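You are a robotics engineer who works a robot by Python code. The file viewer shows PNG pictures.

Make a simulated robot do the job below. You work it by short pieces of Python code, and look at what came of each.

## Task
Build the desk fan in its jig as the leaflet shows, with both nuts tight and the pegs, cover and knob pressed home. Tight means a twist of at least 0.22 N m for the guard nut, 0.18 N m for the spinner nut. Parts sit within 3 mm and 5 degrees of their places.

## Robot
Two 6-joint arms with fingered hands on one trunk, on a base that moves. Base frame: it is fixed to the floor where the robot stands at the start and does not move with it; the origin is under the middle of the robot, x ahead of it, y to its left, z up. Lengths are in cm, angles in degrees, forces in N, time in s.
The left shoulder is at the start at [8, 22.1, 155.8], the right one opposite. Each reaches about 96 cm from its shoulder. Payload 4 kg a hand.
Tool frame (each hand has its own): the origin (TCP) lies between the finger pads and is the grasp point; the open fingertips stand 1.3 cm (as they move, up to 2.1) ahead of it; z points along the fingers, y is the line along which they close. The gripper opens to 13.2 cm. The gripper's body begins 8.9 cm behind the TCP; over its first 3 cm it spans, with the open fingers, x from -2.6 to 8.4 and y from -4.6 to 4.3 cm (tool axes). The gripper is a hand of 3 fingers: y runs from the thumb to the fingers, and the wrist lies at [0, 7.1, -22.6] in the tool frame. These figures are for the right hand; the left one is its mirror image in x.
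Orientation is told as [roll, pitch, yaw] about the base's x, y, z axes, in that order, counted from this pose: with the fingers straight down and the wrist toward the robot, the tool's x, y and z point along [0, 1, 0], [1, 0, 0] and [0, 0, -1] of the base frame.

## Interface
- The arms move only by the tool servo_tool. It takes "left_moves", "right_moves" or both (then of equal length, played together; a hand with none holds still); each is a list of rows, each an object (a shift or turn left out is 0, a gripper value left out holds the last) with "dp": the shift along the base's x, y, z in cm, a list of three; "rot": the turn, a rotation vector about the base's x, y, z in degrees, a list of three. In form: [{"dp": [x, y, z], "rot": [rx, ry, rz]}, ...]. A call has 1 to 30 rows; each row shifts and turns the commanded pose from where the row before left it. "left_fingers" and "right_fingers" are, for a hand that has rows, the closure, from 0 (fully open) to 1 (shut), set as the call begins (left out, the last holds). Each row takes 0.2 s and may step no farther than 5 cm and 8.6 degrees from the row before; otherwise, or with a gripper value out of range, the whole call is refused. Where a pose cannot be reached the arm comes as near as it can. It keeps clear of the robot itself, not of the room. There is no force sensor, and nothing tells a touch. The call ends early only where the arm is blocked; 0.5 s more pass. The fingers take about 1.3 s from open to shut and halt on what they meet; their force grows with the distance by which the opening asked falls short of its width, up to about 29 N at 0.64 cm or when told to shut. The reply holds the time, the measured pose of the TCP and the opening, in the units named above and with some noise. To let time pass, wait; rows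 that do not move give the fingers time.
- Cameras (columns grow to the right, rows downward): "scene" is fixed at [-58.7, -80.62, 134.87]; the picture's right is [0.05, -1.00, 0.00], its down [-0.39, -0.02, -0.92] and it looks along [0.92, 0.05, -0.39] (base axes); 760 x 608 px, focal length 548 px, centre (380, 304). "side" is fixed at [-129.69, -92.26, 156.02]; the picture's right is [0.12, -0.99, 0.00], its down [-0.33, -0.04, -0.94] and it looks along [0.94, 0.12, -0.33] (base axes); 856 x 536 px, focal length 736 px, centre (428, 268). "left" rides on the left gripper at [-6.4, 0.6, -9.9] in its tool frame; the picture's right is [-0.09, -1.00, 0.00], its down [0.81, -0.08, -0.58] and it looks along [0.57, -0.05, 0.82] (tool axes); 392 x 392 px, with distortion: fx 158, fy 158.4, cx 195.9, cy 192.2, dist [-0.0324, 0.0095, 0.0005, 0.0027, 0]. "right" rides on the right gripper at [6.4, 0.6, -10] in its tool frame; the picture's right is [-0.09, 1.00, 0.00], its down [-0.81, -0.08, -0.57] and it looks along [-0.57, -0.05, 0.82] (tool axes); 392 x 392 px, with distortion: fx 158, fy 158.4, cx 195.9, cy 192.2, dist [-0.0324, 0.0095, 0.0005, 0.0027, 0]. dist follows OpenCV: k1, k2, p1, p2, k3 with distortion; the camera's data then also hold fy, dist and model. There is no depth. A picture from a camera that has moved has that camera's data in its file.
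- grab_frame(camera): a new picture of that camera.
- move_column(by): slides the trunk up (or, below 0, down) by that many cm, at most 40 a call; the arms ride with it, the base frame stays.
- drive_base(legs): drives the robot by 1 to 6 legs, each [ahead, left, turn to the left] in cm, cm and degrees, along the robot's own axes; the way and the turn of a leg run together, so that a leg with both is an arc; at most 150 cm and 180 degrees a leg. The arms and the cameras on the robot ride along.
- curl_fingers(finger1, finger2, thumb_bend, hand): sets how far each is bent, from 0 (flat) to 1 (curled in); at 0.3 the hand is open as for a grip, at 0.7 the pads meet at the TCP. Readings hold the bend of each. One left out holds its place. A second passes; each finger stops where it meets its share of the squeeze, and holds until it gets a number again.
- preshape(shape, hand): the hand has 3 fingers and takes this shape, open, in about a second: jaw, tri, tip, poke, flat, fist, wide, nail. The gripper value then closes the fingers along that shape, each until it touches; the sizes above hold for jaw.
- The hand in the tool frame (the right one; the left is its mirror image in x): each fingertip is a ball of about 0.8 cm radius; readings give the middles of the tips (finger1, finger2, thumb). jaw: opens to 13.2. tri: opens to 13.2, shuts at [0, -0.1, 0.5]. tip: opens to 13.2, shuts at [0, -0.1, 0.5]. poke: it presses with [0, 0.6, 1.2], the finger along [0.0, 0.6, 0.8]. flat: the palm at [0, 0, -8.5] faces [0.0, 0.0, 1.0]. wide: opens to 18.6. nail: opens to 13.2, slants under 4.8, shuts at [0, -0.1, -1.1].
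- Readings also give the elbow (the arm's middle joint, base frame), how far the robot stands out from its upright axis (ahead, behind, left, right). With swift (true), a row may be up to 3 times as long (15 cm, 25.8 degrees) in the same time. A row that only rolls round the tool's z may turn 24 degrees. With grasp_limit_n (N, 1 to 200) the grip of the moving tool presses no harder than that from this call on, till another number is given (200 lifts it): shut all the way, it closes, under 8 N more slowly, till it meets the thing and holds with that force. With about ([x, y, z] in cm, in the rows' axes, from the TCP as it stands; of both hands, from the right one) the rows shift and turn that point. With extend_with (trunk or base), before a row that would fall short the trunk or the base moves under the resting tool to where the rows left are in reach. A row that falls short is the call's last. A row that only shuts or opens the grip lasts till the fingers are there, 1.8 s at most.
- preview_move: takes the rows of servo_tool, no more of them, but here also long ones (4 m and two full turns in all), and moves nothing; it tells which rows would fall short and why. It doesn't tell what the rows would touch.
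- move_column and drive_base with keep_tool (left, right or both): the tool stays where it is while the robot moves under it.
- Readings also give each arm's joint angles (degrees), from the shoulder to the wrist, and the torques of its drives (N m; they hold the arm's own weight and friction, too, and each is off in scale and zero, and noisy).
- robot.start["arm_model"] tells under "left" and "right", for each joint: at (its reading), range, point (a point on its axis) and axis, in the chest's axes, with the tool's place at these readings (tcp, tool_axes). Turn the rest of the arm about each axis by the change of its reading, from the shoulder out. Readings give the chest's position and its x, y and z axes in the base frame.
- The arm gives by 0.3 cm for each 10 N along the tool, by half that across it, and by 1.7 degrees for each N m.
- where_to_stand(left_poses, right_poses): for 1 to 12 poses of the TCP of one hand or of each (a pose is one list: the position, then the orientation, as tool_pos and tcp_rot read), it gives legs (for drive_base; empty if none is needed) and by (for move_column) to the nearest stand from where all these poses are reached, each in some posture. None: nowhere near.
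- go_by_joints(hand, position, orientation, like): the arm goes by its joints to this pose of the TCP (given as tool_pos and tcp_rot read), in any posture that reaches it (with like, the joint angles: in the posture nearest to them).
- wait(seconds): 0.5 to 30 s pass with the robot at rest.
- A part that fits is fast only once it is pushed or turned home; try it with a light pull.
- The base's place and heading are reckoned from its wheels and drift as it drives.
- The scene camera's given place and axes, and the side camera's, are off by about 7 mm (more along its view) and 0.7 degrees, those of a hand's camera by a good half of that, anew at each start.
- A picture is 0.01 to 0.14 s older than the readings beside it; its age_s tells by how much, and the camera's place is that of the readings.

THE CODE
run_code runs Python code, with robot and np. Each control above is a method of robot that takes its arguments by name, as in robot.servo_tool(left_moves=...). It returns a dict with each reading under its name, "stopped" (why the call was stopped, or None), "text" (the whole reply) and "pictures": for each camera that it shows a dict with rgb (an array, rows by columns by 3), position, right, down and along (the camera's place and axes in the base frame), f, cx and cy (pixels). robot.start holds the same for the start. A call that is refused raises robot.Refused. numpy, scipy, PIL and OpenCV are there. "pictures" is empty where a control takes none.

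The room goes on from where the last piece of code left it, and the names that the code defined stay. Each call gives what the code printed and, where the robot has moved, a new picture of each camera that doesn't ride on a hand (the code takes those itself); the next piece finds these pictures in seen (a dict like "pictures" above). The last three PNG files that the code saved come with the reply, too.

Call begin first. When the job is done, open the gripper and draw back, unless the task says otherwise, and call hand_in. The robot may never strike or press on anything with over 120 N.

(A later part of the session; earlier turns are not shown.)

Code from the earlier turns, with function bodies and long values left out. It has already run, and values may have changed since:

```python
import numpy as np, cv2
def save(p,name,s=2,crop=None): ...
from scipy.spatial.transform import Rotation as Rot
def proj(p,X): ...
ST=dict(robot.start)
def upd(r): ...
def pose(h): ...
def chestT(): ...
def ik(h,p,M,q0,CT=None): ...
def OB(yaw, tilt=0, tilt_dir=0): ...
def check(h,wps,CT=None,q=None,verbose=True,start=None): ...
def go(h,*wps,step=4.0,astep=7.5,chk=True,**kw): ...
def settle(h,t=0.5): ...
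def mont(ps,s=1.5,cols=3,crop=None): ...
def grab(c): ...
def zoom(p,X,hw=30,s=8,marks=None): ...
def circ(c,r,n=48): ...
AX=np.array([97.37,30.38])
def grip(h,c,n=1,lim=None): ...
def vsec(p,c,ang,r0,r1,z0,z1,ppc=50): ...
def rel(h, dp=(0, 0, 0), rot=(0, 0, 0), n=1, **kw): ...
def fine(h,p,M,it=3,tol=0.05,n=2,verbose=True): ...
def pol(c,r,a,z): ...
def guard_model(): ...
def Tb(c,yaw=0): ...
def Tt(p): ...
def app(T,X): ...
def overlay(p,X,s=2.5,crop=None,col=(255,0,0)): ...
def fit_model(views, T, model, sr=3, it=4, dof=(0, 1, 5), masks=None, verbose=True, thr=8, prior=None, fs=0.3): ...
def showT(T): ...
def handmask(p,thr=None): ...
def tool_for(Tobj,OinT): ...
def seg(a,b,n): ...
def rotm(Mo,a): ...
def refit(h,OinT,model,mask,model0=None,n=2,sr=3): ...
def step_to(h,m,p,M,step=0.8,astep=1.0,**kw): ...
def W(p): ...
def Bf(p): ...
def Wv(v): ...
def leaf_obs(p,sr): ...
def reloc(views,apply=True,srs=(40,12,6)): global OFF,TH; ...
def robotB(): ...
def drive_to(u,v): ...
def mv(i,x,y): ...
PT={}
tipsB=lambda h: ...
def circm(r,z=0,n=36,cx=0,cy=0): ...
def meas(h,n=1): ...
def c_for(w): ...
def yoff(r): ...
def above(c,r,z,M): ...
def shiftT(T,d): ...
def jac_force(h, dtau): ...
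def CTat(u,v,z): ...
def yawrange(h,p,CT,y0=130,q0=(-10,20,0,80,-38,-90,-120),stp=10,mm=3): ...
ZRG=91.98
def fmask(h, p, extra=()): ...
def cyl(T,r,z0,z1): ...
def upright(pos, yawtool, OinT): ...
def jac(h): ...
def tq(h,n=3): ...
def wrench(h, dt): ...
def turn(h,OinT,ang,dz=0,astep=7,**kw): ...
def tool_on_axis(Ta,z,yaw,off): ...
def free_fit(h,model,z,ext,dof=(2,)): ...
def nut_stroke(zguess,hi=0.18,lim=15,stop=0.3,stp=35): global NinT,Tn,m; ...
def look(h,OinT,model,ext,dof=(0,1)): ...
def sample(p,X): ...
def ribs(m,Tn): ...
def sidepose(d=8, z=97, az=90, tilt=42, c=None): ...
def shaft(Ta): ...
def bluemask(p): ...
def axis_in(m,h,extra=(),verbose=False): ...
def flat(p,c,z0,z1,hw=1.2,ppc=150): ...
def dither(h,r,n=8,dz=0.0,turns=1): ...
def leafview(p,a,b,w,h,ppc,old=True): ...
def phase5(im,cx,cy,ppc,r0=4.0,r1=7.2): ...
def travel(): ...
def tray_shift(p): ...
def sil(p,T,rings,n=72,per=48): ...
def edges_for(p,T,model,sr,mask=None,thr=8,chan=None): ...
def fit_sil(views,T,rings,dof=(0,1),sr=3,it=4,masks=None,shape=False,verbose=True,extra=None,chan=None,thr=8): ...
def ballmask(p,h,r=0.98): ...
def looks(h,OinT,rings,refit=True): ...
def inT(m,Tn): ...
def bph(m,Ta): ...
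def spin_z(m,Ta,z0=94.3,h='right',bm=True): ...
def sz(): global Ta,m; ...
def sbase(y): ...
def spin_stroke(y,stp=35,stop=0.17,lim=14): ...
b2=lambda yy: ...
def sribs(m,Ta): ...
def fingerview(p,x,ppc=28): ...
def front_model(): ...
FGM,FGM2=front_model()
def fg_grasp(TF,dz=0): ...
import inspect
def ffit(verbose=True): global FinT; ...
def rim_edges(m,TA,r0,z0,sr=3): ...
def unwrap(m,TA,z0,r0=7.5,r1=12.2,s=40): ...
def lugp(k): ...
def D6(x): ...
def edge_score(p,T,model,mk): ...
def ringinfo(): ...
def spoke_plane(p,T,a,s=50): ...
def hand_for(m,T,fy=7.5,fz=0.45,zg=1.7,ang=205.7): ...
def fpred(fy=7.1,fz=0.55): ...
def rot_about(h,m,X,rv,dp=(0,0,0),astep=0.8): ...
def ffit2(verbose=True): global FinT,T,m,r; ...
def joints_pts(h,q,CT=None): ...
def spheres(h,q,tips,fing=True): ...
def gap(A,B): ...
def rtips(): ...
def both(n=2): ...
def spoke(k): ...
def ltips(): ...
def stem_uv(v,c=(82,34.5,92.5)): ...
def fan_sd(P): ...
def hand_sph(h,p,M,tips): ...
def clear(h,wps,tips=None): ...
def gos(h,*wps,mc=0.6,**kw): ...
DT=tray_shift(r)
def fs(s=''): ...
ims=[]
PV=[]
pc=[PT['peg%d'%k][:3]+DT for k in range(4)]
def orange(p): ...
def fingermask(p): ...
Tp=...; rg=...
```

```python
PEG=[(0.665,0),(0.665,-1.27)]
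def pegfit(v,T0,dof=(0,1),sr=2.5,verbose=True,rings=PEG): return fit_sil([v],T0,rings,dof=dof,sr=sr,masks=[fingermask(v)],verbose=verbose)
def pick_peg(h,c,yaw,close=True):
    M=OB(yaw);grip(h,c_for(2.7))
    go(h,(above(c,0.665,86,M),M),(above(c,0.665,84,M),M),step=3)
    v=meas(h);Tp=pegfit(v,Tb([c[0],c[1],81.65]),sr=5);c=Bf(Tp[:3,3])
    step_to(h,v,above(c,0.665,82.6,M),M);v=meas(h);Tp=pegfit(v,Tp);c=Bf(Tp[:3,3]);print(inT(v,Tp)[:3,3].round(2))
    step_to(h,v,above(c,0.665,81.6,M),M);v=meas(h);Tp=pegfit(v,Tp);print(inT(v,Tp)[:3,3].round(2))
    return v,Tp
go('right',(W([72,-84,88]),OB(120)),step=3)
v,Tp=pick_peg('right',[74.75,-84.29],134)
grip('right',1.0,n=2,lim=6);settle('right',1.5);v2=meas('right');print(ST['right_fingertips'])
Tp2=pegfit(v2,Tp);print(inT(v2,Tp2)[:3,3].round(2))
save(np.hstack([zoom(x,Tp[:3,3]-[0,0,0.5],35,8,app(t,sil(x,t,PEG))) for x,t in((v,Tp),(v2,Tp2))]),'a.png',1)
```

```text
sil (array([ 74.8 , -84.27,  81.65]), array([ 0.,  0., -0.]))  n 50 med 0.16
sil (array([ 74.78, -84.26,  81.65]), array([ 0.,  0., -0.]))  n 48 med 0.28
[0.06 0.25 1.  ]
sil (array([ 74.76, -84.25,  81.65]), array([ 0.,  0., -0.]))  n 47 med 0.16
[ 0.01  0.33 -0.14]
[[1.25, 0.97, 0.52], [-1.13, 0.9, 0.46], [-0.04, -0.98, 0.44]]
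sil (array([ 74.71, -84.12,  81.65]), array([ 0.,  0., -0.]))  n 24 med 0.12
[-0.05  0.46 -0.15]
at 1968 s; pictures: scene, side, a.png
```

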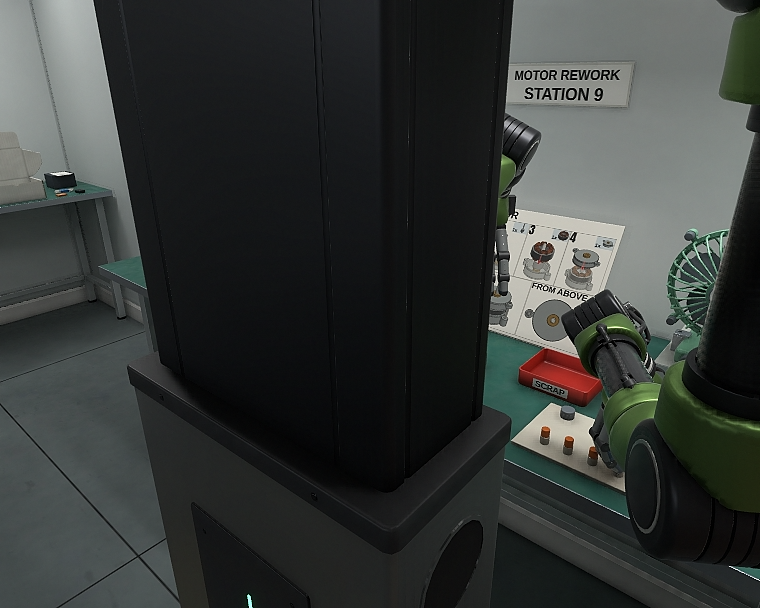

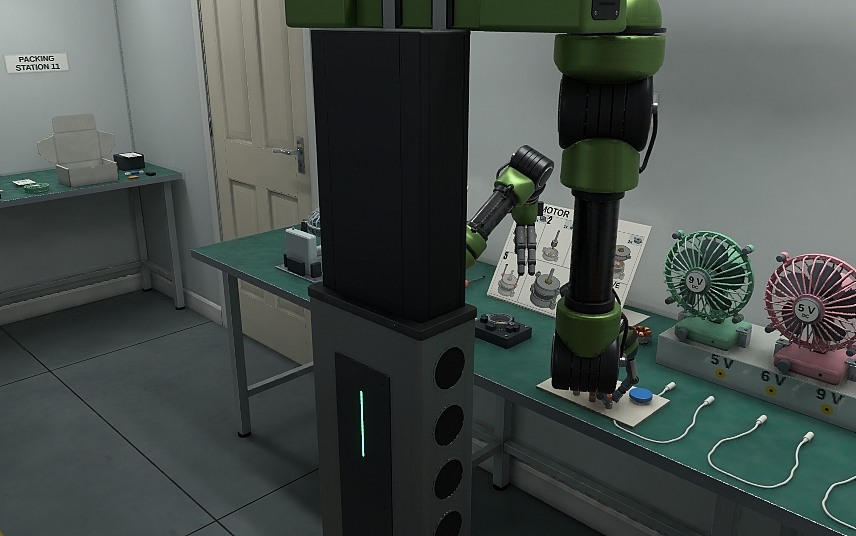

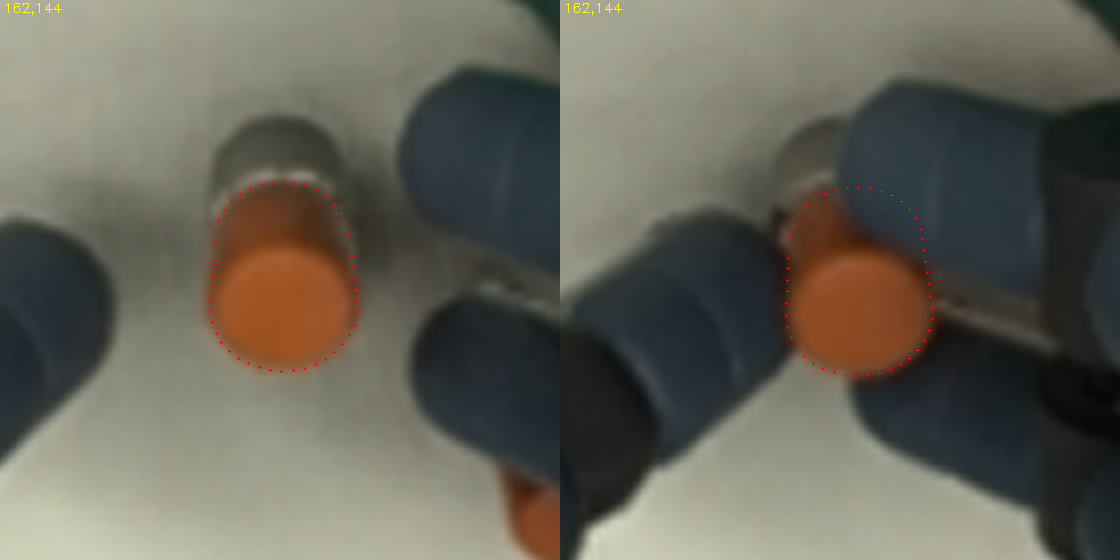

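```python
PinR=inT(v2,Tp2);ims=[]
for dz in (0.8,1.2,4):
    rel('right',(0,0,dz),n=int(max(2,dz)));x=meas('right');t=pegfit(x,Tt(x)@PinR,verbose=False);print(inT(x,t)[:3,3].round(2),ST['right_fingertips']);ims.append(zoom(x,t[:3,3]-[0,0,0.5],30,7,app(t,sil(x,t,PEG))))
save(np.hstack(ims),'a.png',1)
for u in (74.9,):
  for yw in (-120,-135,-150,-165):
    print(yw,check('left',[(W([80,-66,95]),OB(yw)),(W([u,-72.3,81.6]),OB(yw))],verbose=False))
```

```text
[-0.05  0.47 -0.15] [[1.25, 0.97, 0.52], [-1.13, 0.9, 0.46], [-0.04, -0.98, 0.44]]
[-0.05  0.43 -0.15] [[1.25, 0.97, 0.52], [-1.21, 0.88, 0.54], [-0.04, -0.98, 0.44]]
[-0.06  0.45 -0.15] [[1.25, 0.97, 0.52], [-1.21, 0.88, 0.54], [-0.04, -0.98, 0.44]]
-120 (np.float64(2.1531538973840845e-11), np.float64(8.374861717139567))
-135 (np.float64(7.09269453537489e-12), np.float64(15.896746942321869))
-150 (np.float64(3.406843150172017e-11), np.float64(19.673348513546145))
-165 (np.float64(1.4763966022980287e-11), np.float64(23.164288909768743))
at 1973 s; pictures: scene, side, a.png
```

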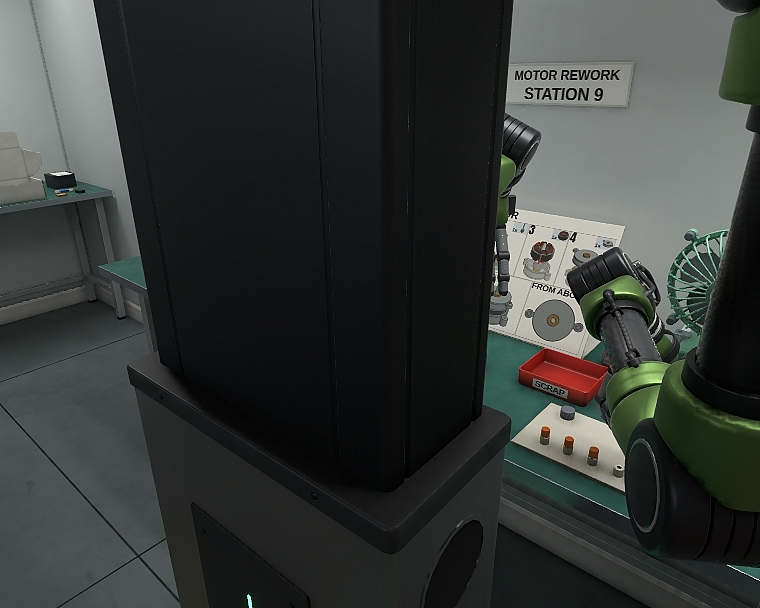

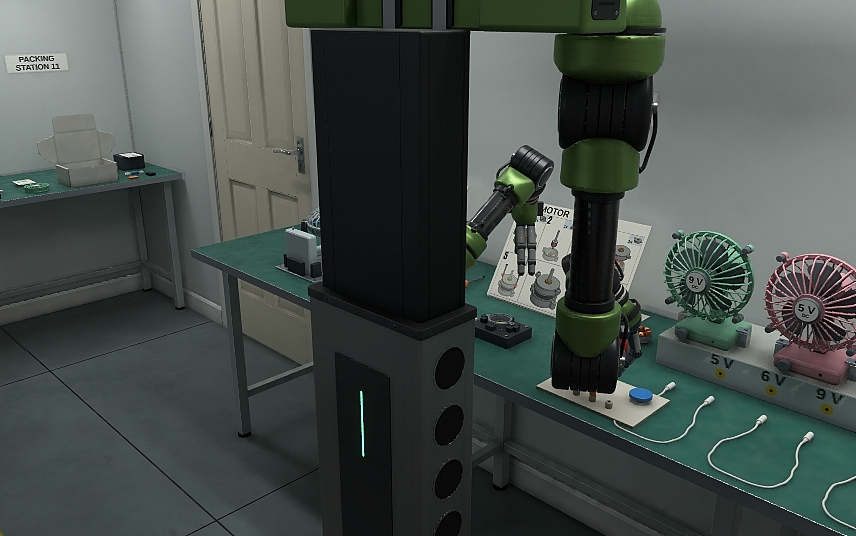

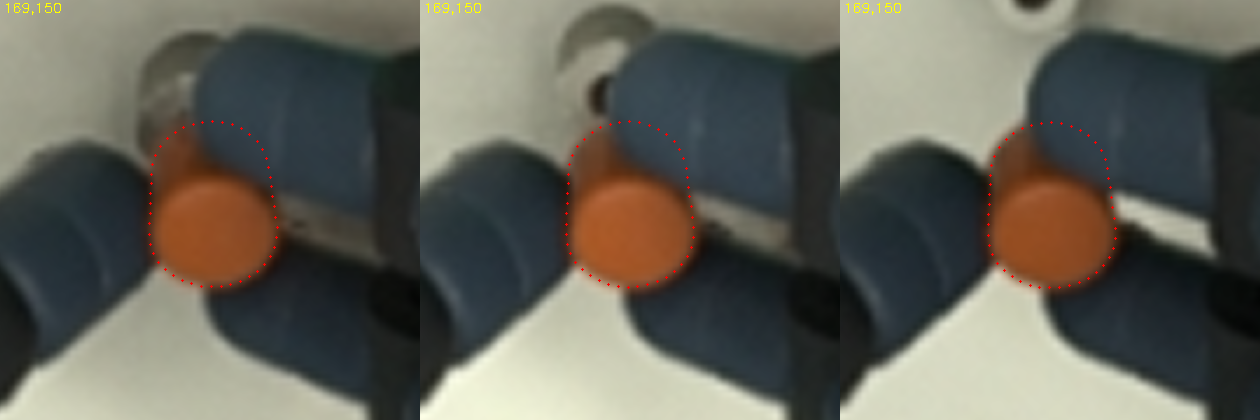

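```python
go('right',(W([76,-88,95]),OB(130)),(W([78,-98,97]),OB(125)),step=3)
go('left',(W([78,-68,95]),OB(-145)),step=3)
v,Tp=pick_peg('left',pc[0],-145)
grip('left',1.0,n=2,lim=6);settle('left',1.5);v2=meas('left');print(ST['left_fingertips'])
Tp2=pegfit(v2,Tp);PinL=inT(v2,Tp2);print(PinL[:3,3].round(2))
ims=[zoom(x,Tp[:3,3]-[0,0,0.5],30,6,app(t,sil(x,t,PEG))) for x,t in((v,Tp),(v2,Tp2))]
for dz in (0.8,1.2,4):
    rel('left',(0,0,dz),n=int(max(2,dz)));x=meas('left');t=pegfit(x,Tt(x)@PinL,verbose=False);print(inT(x,t)[:3,3].round(2),ST['left_fingertips'])
ims.append(zoom(x,t[:3,3]-[0,0,0.5],30,6,app(t,sil(x,t,PEG))))
save(np.hstack(ims),'a.png',1)
```

```text
sil (array([ 75.15, -72.31,  81.65]), array([ 0.,  0., -0.]))  n 50 med 0.17
sil (array([ 75.09, -72.29,  81.65]), array([ 0.,  0., -0.]))  n 50 med 0.14
[-0.02  0.25  0.97]
sil (array([ 75.14, -72.33,  81.65]), array([ 0.,  0., -0.]))  n 49 med 0.21
[ 0.01  0.27 -0.09]
[[-1.11, 1.07, 0.59], [1.15, 0.96, 0.51], [0.04, -0.84, 0.38]]
sil (array([ 75.07, -72.34,  81.65]), array([ 0.,  0., -0.]))  n 18 med 0.39
[-0.    0.35 -0.04]
[-0.    0.37 -0.04] [[-1.11, 1.07, 0.59], [1.15, 0.96, 0.51], [0.04, -0.84, 0.38]]
[ 0.01  0.37 -0.04] [[-1.2, 1.1, 0.48], [1.15, 0.96, 0.51], [0.04, -0.84, 0.38]]
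[ 0.01  0.35 -0.04] [[-1.2, 1.1, 0.48], [1.15, 0.96, 0.51], [0.04, -0.84, 0.38]]
at 1993 s; pictures: scene, side, a.png
```

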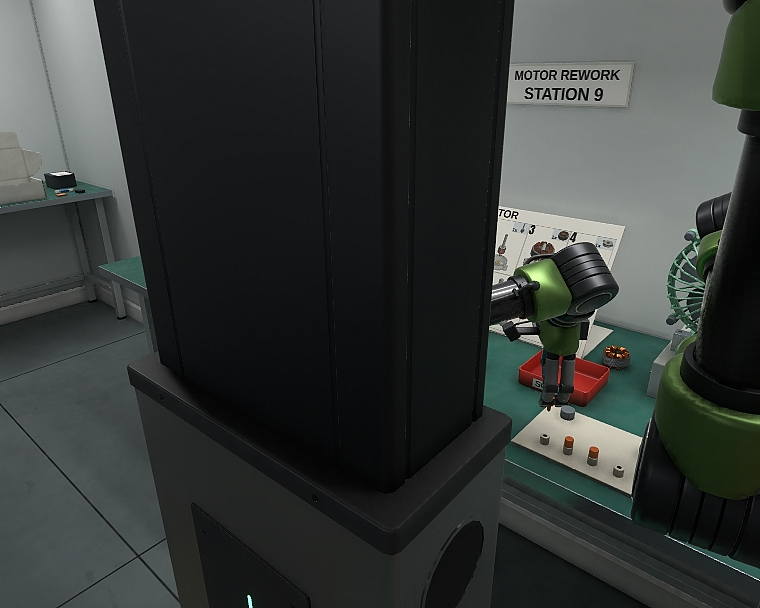

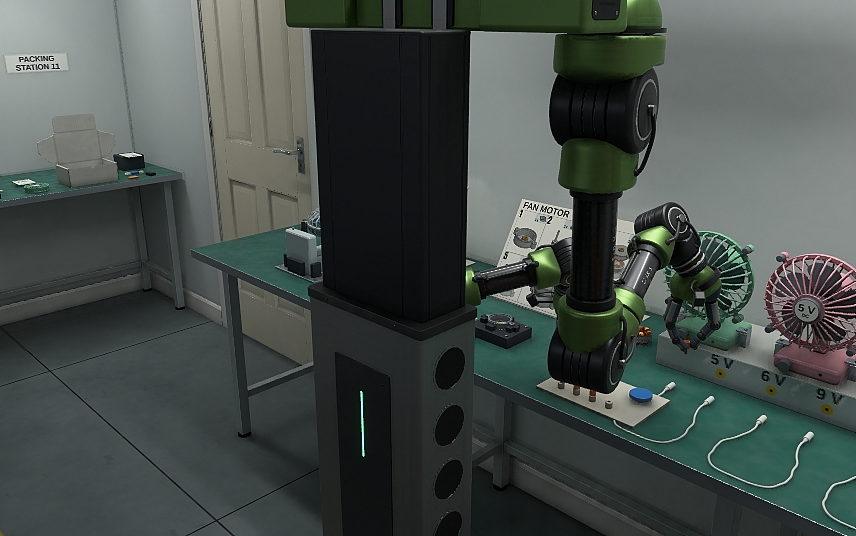

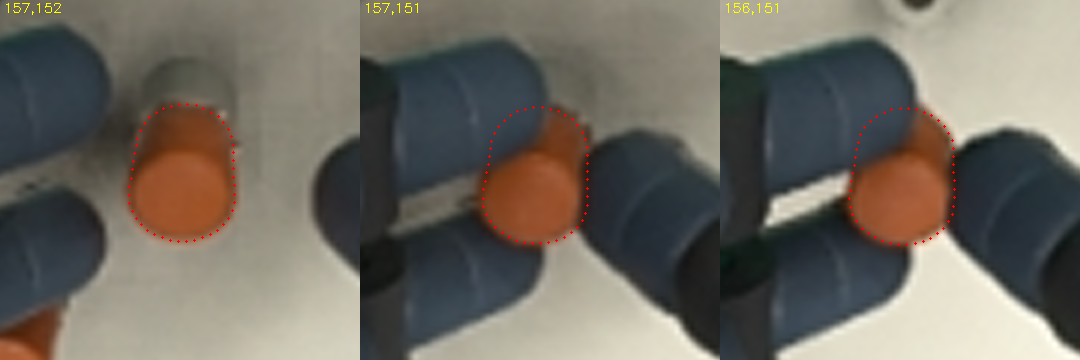

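```python
def sideL(d,z,az,tilt,c): return W([c[0]-d*np.cos(np.radians(az)),c[1]-d*np.sin(np.radians(az)),z]),OB(az-90-5,tilt,az)
def other(h): return 'left' if h=='right' else 'right'
def armgap(h,wps):
    o=other(h);So=spheres(o,ST[o+'_joint angles'],ST[o+'_fingertips']);p,M=pose(h);q=np.array(ST[h+'_joint angles'],float);c=1e3
    for p1,M1 in wps:
        rv=Rot.from_matrix(M1@M.T).as_rotvec();n=int(max(1,np.ceil(np.linalg.norm(p1-p)/3),np.ceil(np.degrees(np.linalg.norm(rv))/12)))
        for i in range(1,n+1):
            q,e,mg=ik(h,p+(p1-p)*i/n,Rot.from_rotvec(rv*i/n).as_matrix()@M,q);c=min(c,gap(So,spheres(h,q,ST[h+'_fingertips'])))
        p,M=p1,M1
    return c
def gos(h,*wps,mc=0.6,ma=0.5,step=3,**kw):
    c=clear(h,wps);g=armgap(h,wps)
    if c<mc or g<ma: raise RuntimeError('too close: fan %.2f, other arm %.2f'%(c,g))
    return go(h,*wps,step=step,**kw)
def pair(h):
    settle(h);a=grab(h);b=grab(other(h));return a,b
def show_peg(h,c,yaws,d=9):
    o=other(h);out=[]
    gos(h,(W([*c,98]),OB(yaws[0])))
    gos(o,sidepose(d=d,z=101,az=65,tilt=48,c=c) if o=='right' else sideL(d,101,-65,48,c))
    for y in yaws:
        gos(h,(W([*c,98]),OB(y)));out.append(pair(h))
    return out
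u0,v0=robotB()[0]
SLp=show_peg('left',(82,v0+4),(-125,-155,-185))
save(np.hstack([zoom(b,app(Tt(a),np.array([[0,0.3,1.2]]))[0],26,8) for a,b in SLp]),'a.png',1);save(SLp[1][1],'b.png',2)
```

```text
at 2001 s; pictures: scene, side, a.png, b.png
```

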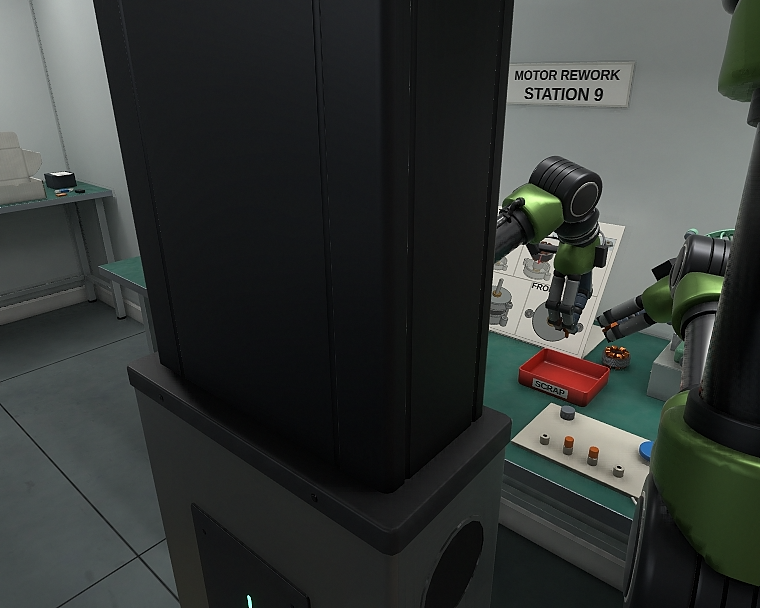

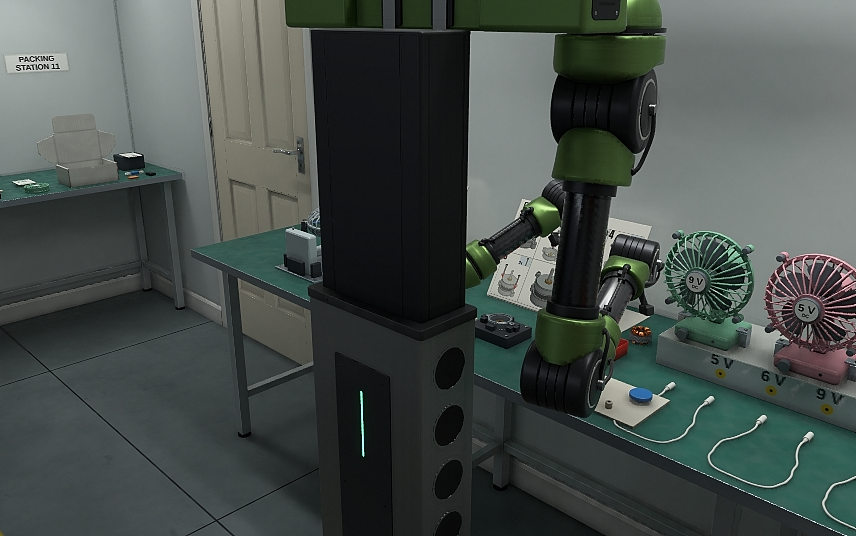

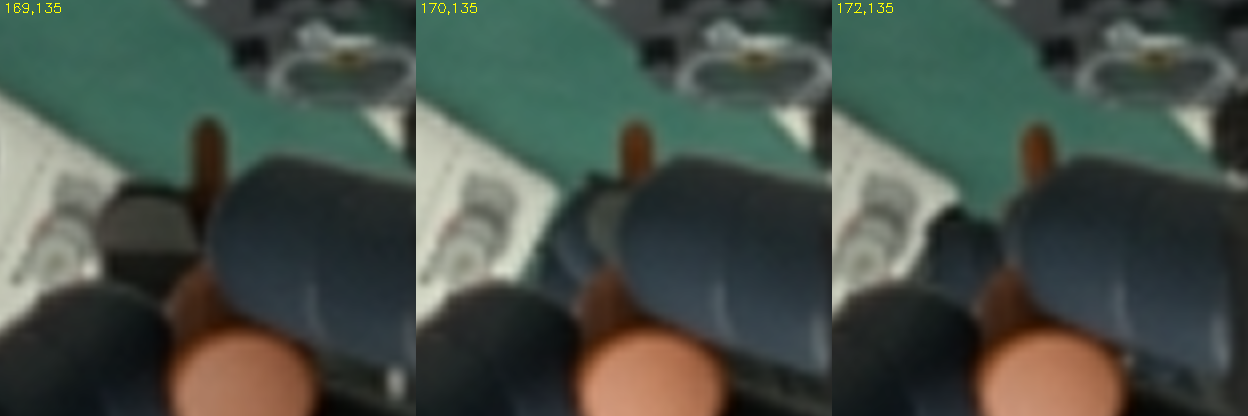

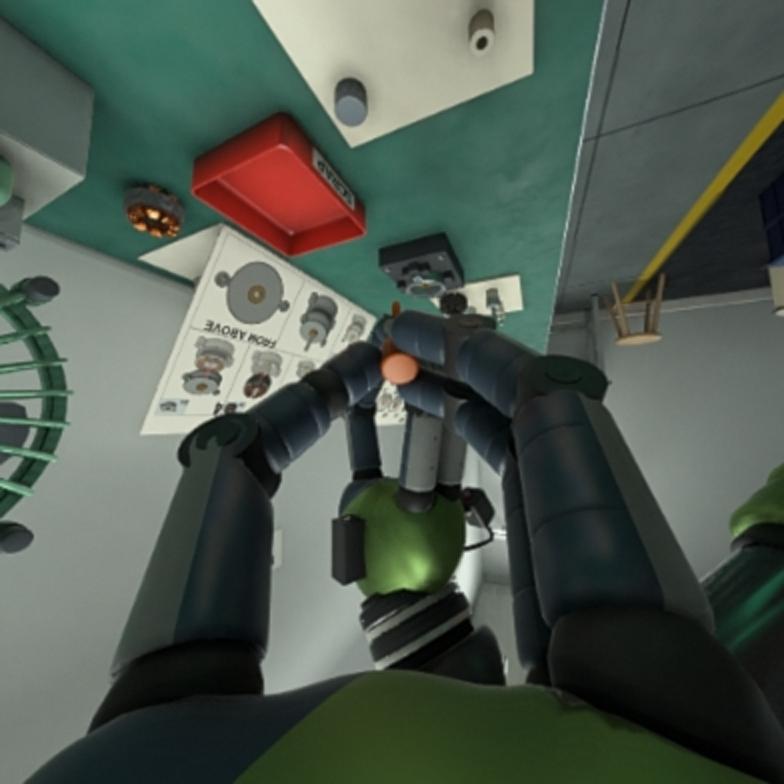

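```python
def show_peg(h,c,yaws,d=8,z=98):
    o=other(h);out=[]
    gos(h,(W([*c,z]),OB(yaws[0])))
    gos(o,sidepose(d=d,z=z+3.2,az=68,tilt=62,c=c) if o=='right' else sideL(d,z+3.2,-68,62,c))
    for y in yaws:
        gos(h,(W([*c,z]),OB(y)));out.append(pair(h))
    return out
SLp=show_peg('left',(82,v0+4),(-185,-155,-122))
gos('right',(W([80,v0-20,101]),OB(130)));gos('left',(W([80,v0+18,101]),OB(-135)))
SRp=show_peg('right',(82,v0-4),(180,150,115))
save(np.vstack([np.hstack([zoom(b,app(Tt(a),np.array([[0,0.3,1.2]]))[0],22,9) for a,b in S]) for S in (SLp,SRp)]),'a.png',1)
```

```text
NOT MOVED: ik err 0.00 margin 0.6
Traceback (most recent call last):
  File "code148", line 10, in <module>
    SRp=show_peg('right',(82,v0-4),(180,150,115))
  File "code148", line 6, in show_peg
    gos(h,(W([*c,z]),OB(y)));out.append(pair(h))
    ~~~^^^^^^^^^^^^^^^^^^^^^
  File "code147", line 14, in gos
    return go(h,*wps,step=step,**kw)
  File "code13", line 6, in go
    if e>0.3 or m<1.0: print('NOT MOVED: ik err %.2f margin %.1f'%(e,m));raise RuntimeError('unreachable')
                                                                         ^^^^^^^^^^^^^^^^^^^^^^^^^^^^^^^^^
RuntimeError: unreachable
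at 2021 s; pictures: scene, side
```

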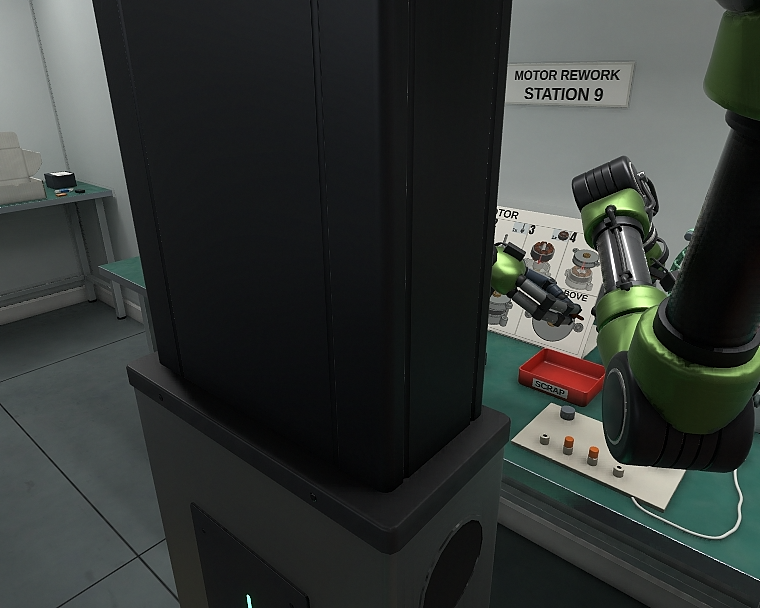

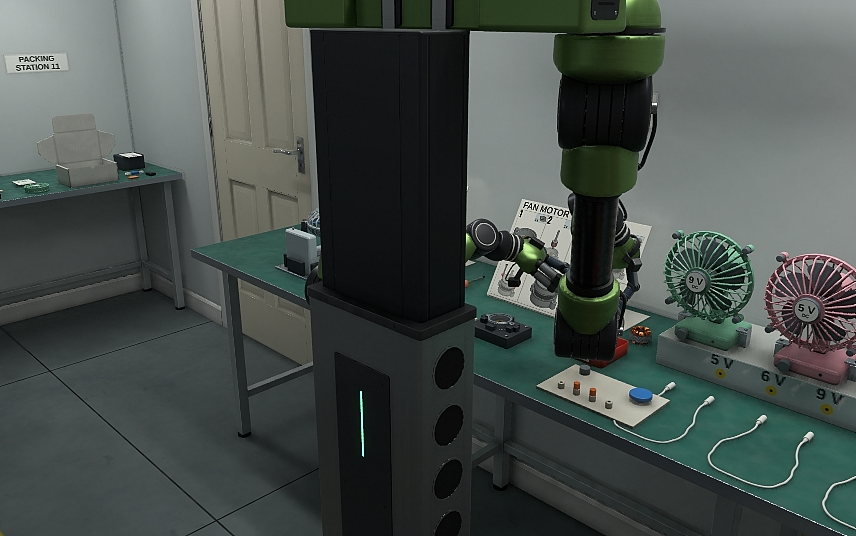

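```python
SRp=[]
for y in (120,150,180):
    gos('right',(W([82,v0-4,98]),OB(y)));SRp.append(pair('right'))
save(np.vstack([np.hstack([zoom(b,app(Tt(a),np.array([[0,0.3,1.2]]))[0],22,9) for a,b in S]) for S in (SLp,SRp)]),'a.png',1)
```

```text
at 2027 s; pictures: scene, side, a.png
```

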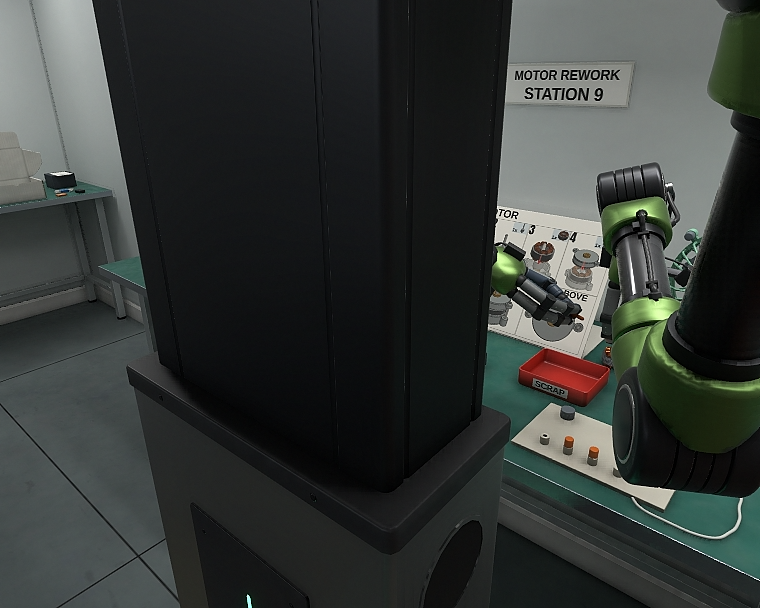

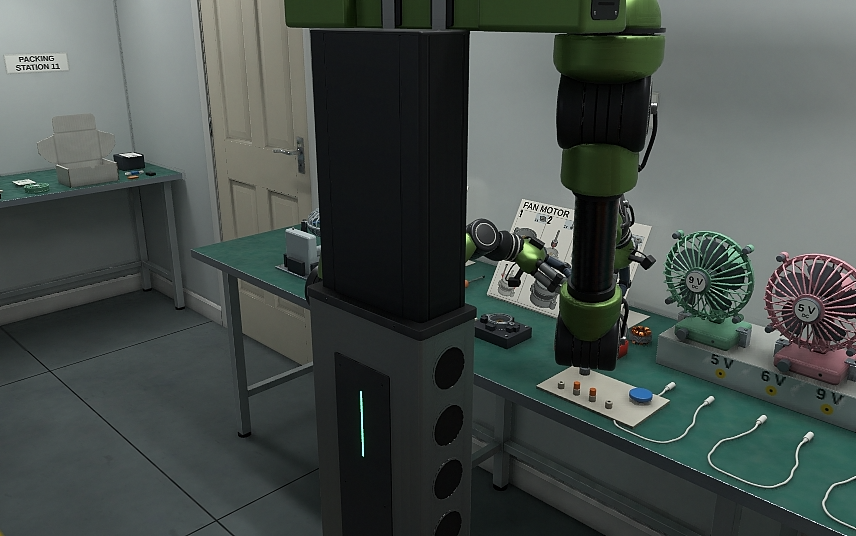

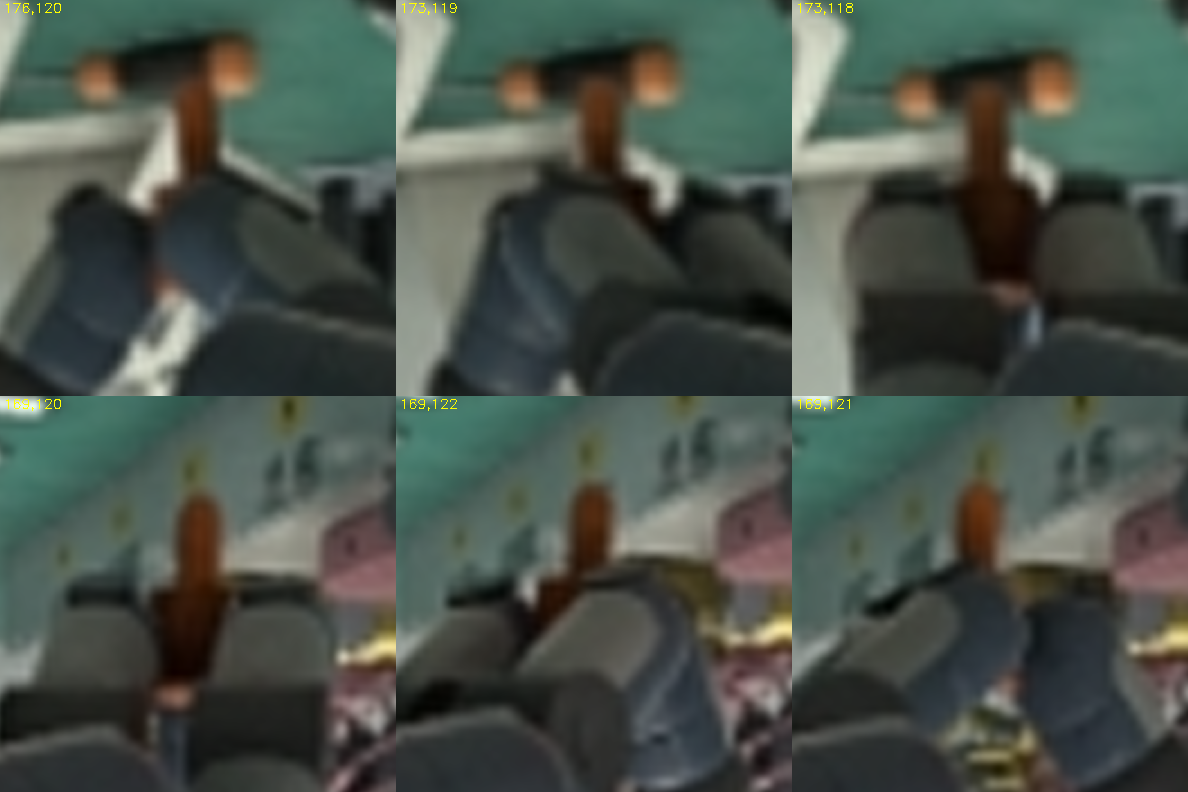

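```python
def stem_obs(a,b,zs=(1.45,1.6,1.75,1.9,2.05,2.2),c=(0,0.3)):
    # lateral place of the stem at several tool heights, as seen by b; returns direction in tool frame and offsets
    Ta=Tt(a);o=orange(b);los=np.linalg.inv(Ta)[:3,:3]@(app(Ta,np.array([[*c,1.8]]))[0]-b['position']);n=np.array([-los[1],los[0],0]);n/=np.linalg.norm(n);out=[]
    s=np.arange(-0.75,0.751,0.02)
    for z in zs:
        P=np.array([*c,z])+s[:,None]*n;uv=proj(b,app(Ta,P)).astype('f4');I=cv2.remap(o,uv[None,:,0],uv[None,:,1],cv2.INTER_CUBIC)[0]
        j=np.argmax(I*(abs(s)<0.45));hi=I[j];l=j;r_=j
        tl=(hi+max(I[:j+1].min(),-0.08))/2;tr_=(hi+max(I[j:].min(),-0.08))/2
        while l>0 and I[l]>tl:l-=1
        while r_<len(s)-1 and I[r_]>tr_:r_+=1
        out.append((z,(s[l]+s[r_])/2+n[:2]@c,s[r_]-s[l]))
    out=np.array(out);mid=np.median(out[:,1])-n[:2]@c
    zz=np.arange(1.6,3.3,0.02);P=np.c_[np.tile(np.array(c)+mid*n[:2],(len(zz),1)),zz];uv=proj(b,app(Ta,P)).astype('f4');I=cv2.remap(o,uv[None,:,0],uv[None,:,1],cv2.INTER_CUBIC)[0]
    zt=zz[np.argmax(I<0.5*np.median(I[:20]))]
    return n[:2],out,zt
for nm,S,Pin in (('L',SLp,PinL),('R',SRp,PinR)):
    A=[];y=[]
    for a,b in S:
        n,o,zt=stem_obs(a,b);print(nm,n.round(2),o[:,1].round(2),o[:,2].round(2),'tip z',zt.round(2));A.append([*n,1]);y.append(np.median(o[:,1]))
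        t=pegfit(a,Tt(a)@Pin,verbose=False);print('    own',inT(a,t)[:3,3].round(2))
    A=np.array(A);y=np.array(y);print('no bias',np.linalg.lstsq(A[:,:2],y,rcond=None)[0].round(2),'bias',np.linalg.solve(A,y).round(2))
```

```text
L [ 0.27 -0.96] [-0.27 -0.31 -0.33 -0.33 -0.33 -0.32] [0.38 0.38 0.42 0.42 0.42 0.44] tip z 2.82
    own [-0.    0.4  -0.04]
L [ 0.74 -0.68] [-0.4  -0.32 -0.31 -0.31 -0.3  -0.3 ] [0.46 0.42 0.4  0.44 0.46 0.5 ] tip z 2.7
    own [-0.02  0.45 -0.04]
L [ 0.98 -0.18] [ 0.01  0.01 -0.01 -0.01 -0.    0.01] [0.58 0.46 0.46 0.46 0.44 0.46] tip z 2.7
    own [ 0.03  0.49 -0.04]
no bias [0.03 0.39] bias [-0.53  0.89  0.68]
R [0.99 0.15] [0.08 0.1  0.1  0.09 0.09 0.09] [0.52 0.48 0.48 0.5  0.5  0.5 ] tip z 2.46
    own [-0.06  0.5  -0.15]
R [0.77 0.64] [0.38 0.31 0.28 0.26 0.25 0.24] [0.4  0.46 0.4  0.44 0.46 0.48] tip z 2.48
    own [-0.05  0.51 -0.15]
R [0.36 0.93] [0.34 0.37 0.4  0.41 0.39 0.38] [0.46 0.48 0.5  0.48 0.52 0.54] tip z 2.58
    own [-0.04  0.52 -0.15]
no bias [0.02 0.4 ] bias [-0.    0.38  0.03]
at 2027 s; pictures: none, as the robot has not moved
```

```python
print(ST['left_fingertips'],ST['right_fingertips'])
gos('left',(W([80,v0+18,103]),OB(-135)));gos('right',(W([80,v0-22,103]),OB(128)))
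travel()
def ownfit(h,verbose=True):
    global PinL,PinR
    a=meas(h);Pin=PinL if h=='left' else PinR;t=pegfit(a,Tt(a)@Pin,verbose=False);Pin=inT(a,t)
    if h=='left':PinL=Pin
    else:PinR=Pin
    if verbose:print(h,'head in tool',Pin[:3,3].round(2),ST[h+'_fingertips'])
    return a
ownfit('left');ownfit('right')
for (uu,vv,zz) in ((40,32,146),(42,32,146),(42,32,150),(44,32,148)):
    CT=CTat(uu,vv,zz);print(uu,vv,zz,[(k,yawrange(h,W([*(AX+10.96*np.array([np.cos(np.radians(44+90*k)),np.sin(np.radians(44+90*k))])),95]),CT,y0)) for h,k,y0 in (('left',0,136),('left',1,164),('right',2,155),('right',3,134))])
```

```text
[[-1.2, 1.1, 0.48], [1.15, 0.96, 0.51], [-0.03, -0.8, 0.43]] [[1.14, 0.95, 0.48], [-1.21, 0.88, 0.54], [-0.04, -0.98, 0.44]]
left head in tool [ 0.01  0.43 -0.04] [[-1.2, 1.1, 0.48], [1.15, 0.96, 0.51], [-0.03, -0.8, 0.43]]
right head in tool [-0.05  0.52 -0.15] [[1.27, 0.87, 0.54], [-1.21, 0.88, 0.54], [-0.04, -0.98, 0.44]]
40 32 146 [(0, [-186, -76]), (1, [-184, -114]), (2, [185, 105]), (3, [174, 74])]
42 32 146 [(0, [-186, -86]), (1, [-184, -114]), (2, [185, 115]), (3, [174, 84])]
42 32 150 [(0, [-186, -46]), (1, [-184, -104]), (2, [185, 105]), (3, [184, 74])]
44 32 148 [(0, [-186, -86]), (1, [-184, -114]), (2, [185, 105]), (3, [184, 84])]
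at 2035 s; pictures: scene, side
```

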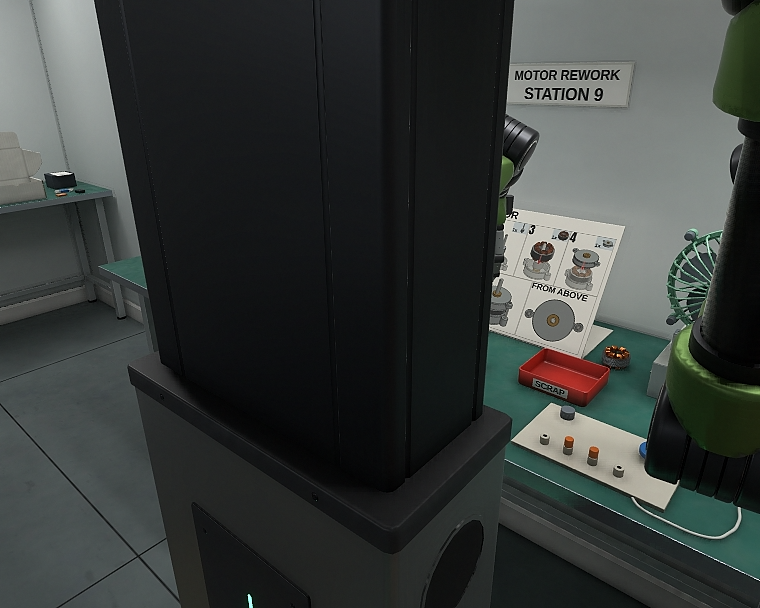

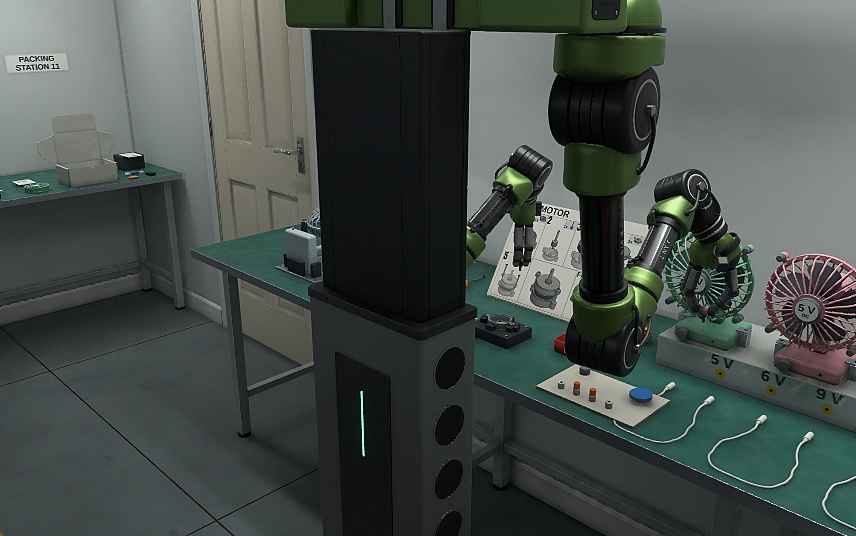

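```python
drive_to(34,32);drive_to(40,32);upd(robot.move_column(by=4));print(ST['chest position'])
gos('right',(W([96,10,105]),OB(115)));gos('left',(W([98,46,105]),OB(-130)))
a=ownfit('left');b=ownfit('right');reloc([a,b])
TA=Tb([*AX,ZRG],-0.9)
for v,h in((a,'left'),(b,'right')): fit_model([v],TA,FGM2,sr=2.5,dof=range(6),masks=[fmask(h,v)])
save(mont([a,b],1.8,2),'a.png',1)
```

```text
(array([34.18 , 32.279]), np.float64(-1.2424562915664623))
(array([40.753, 32.485]), np.float64(0.15754370843353627))
[52.3, 0.52, 148.14]
left head in tool [ 0.01  0.44 -0.04] [[-1.2, 1.1, 0.48], [1.15, 0.96, 0.51], [-0.03, -0.8, 0.43]]
right head in tool [-0.07  0.56 -0.15] [[1.27, 0.87, 0.54], [-1.21, 0.88, 0.54], [-0.04, -0.98, 0.44]]
reloc n [64, 61] med 0.07 axis shift [ 0.941 -1.027  0.05 ] dTH -1.48
fit (array([97.44, 30.49, 91.99]), array([-0.23,  0.24, -0.72])) n 96 med 0.24
fit (array([97.4 , 30.33, 91.92]), array([ 0.08,  0.32, -0.98])) n 160 med 0.23
at 2048 s; pictures: scene, side, a.png
```

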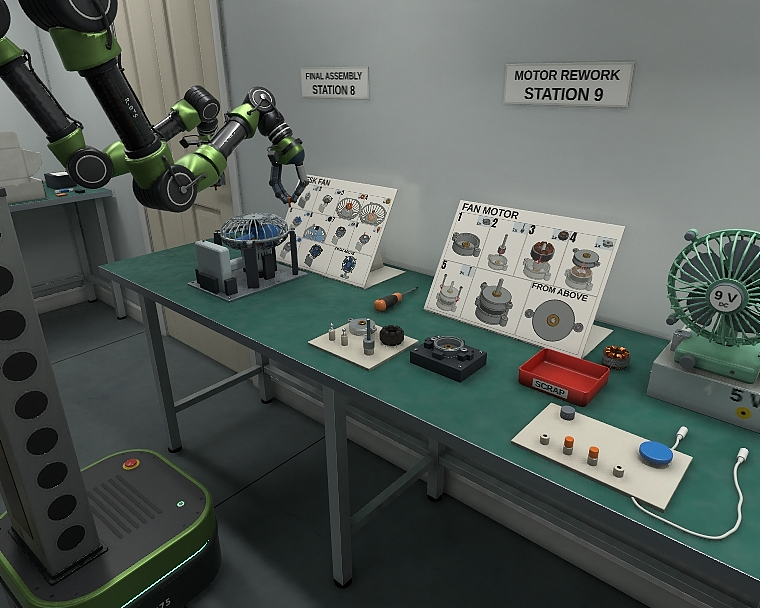

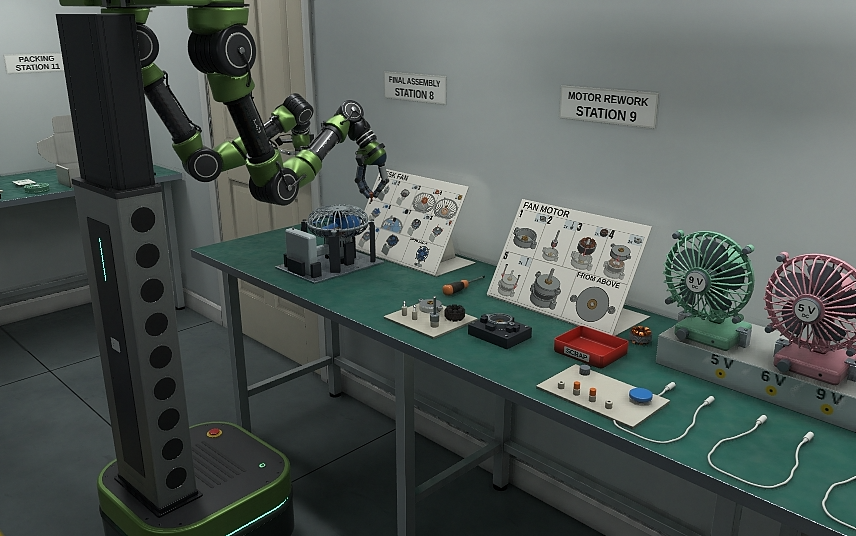

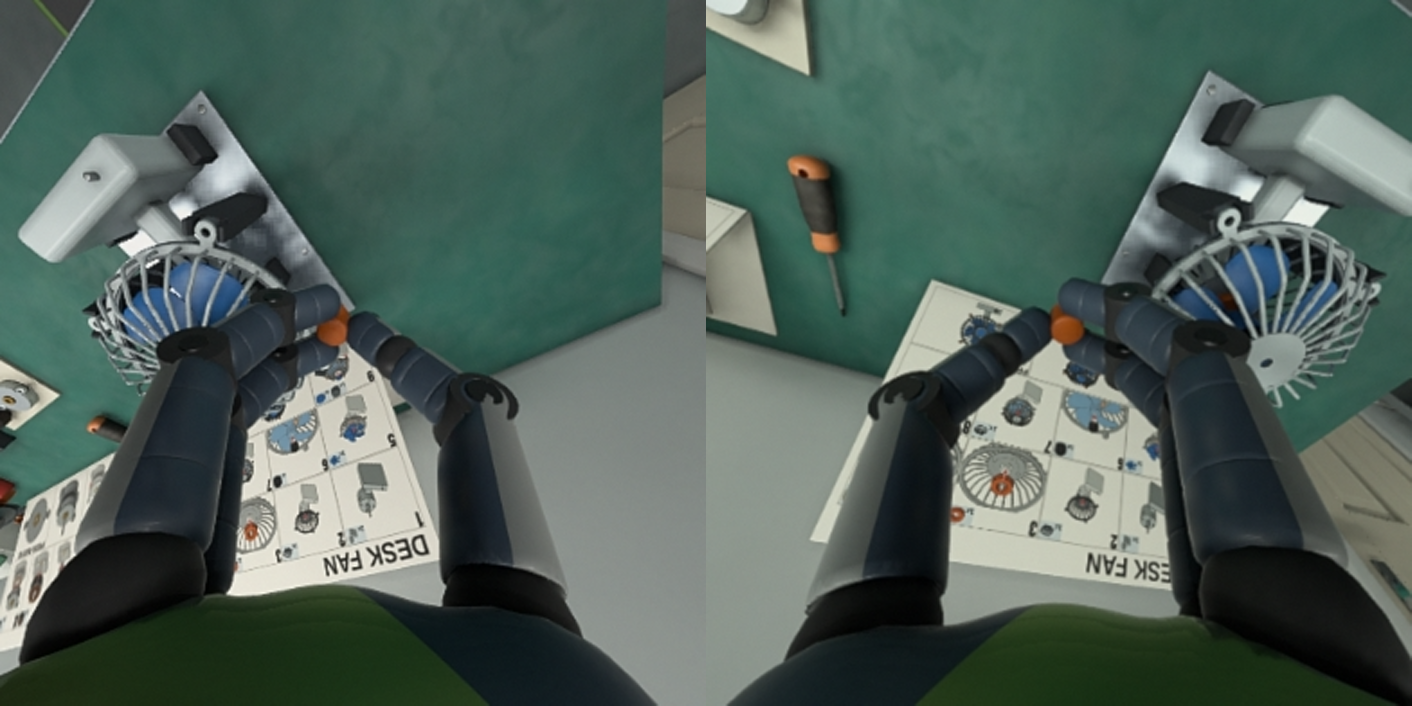

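```python
def lugB(k,z=92.43): a=np.radians(44.1+90*k);return np.array([AX[0]+10.96*np.cos(a),AX[1]+10.96*np.sin(a),z])
TIP={'left':np.array([0.02,0.39,2.66]),'right':np.array([0.0,0.42,2.55])}
LUGM=np.r_[circm(0.34,0,24),np.array([x for x in circm(0.81,0,40) if x[0]>-0.55])]
def lugfit(v,h,k,c=None,sr=2,dof=(0,1)):
    T0=Tb(lugB(k) if c is None else c,44.1+90*k)
    return fit_model([v],T0,LUGM,sr=sr,dof=dof,masks=[ballmask(v,h)],verbose=False)
def tip_pose(h,X,M): return X-M@TIP[h],M
h='left';k=1;M=OB(-164)
gos('right',(W([84,12,103]),OB(140,20,60)),sidepose(d=13,z=97.5,az=58,tilt=52,c=lugB(1)))
HV=[]
for dz in (6,3.5):
    gos(h,tip_pose(h,W(lugB(k,92.43+dz)),M));a,b=pair(h)
    Tg=fit_model([a],TA,FGM2,sr=2,dof=(0,1,2,5),masks=[fmask(h,a)]);Tl=lugfit(a,h,k)
    print('lug by guard',Bf(app(Tg,np.array([lugp(k)]))[0]).round(2),'lug own',showT(Tl)[0],'lug side',showT(lugfit(b,'right',k))[0],'tip',Bf(app(Tt(a),TIP[h][None])[0]).round(2))
    HV+=[zoom(a,Tl[:3,3],22,9,app(Tl,LUGM)),zoom(b,W(lugB(k,93.5)),22,9,np.r_[app(Tl,LUGM)[:24:3],app(Tt(a),TIP[h][None])])]
save(mont(HV,1,2),'a.png',1);save(mont([a,b],1.8,2),'b.png',1)
```

```text
fit (array([97.47, 30.29, 91.93]), array([ 0.  ,  0.  , -0.78])) n 165 med 0.24
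Traceback (most recent call last):
  File "code153", line 14, in <module>
    print('lug by guard',Bf(app(Tg,np.array([lugp(k)]))[0]).round(2),'lug own',showT(Tl)[0],'lug side',showT(lugfit(b,'right',k))[0],'tip',Bf(app(Tt(a),TIP[h][None])[0]).round(2))
                                                                                                             ~~~~~~^^^^^^^^^^^^^
  File "code153", line 6, in lugfit
    return fit_model([v],T0,LUGM,sr=sr,dof=dof,masks=[ballmask(v,h)],verbose=False)
  File "code28", line 21, in fit_model
    s_=least_squares(f,np.zeros(len(dof)),loss='cauchy',f_scale=max(fs,sr/6));T=upT(T,s_.x);sr=max(1.5,sr*0.7)
  File "code28", line 20, in <lambda>
    f=lambda y:np.concatenate([((proj(p,app(upT(T,y),m_))-e)*n).sum(1) for p,m_,e,n in data])
               ~~~~~~~~~~~~~~^^^^^^^^^^^^^^^^^^^^^^^^^^^^^^^^^^^^^^^^^^^^^^^^^^^^^^^^^^^^^^^^
ValueError: need at least one array to concatenate
at 2053 s; pictures: scene, side
```

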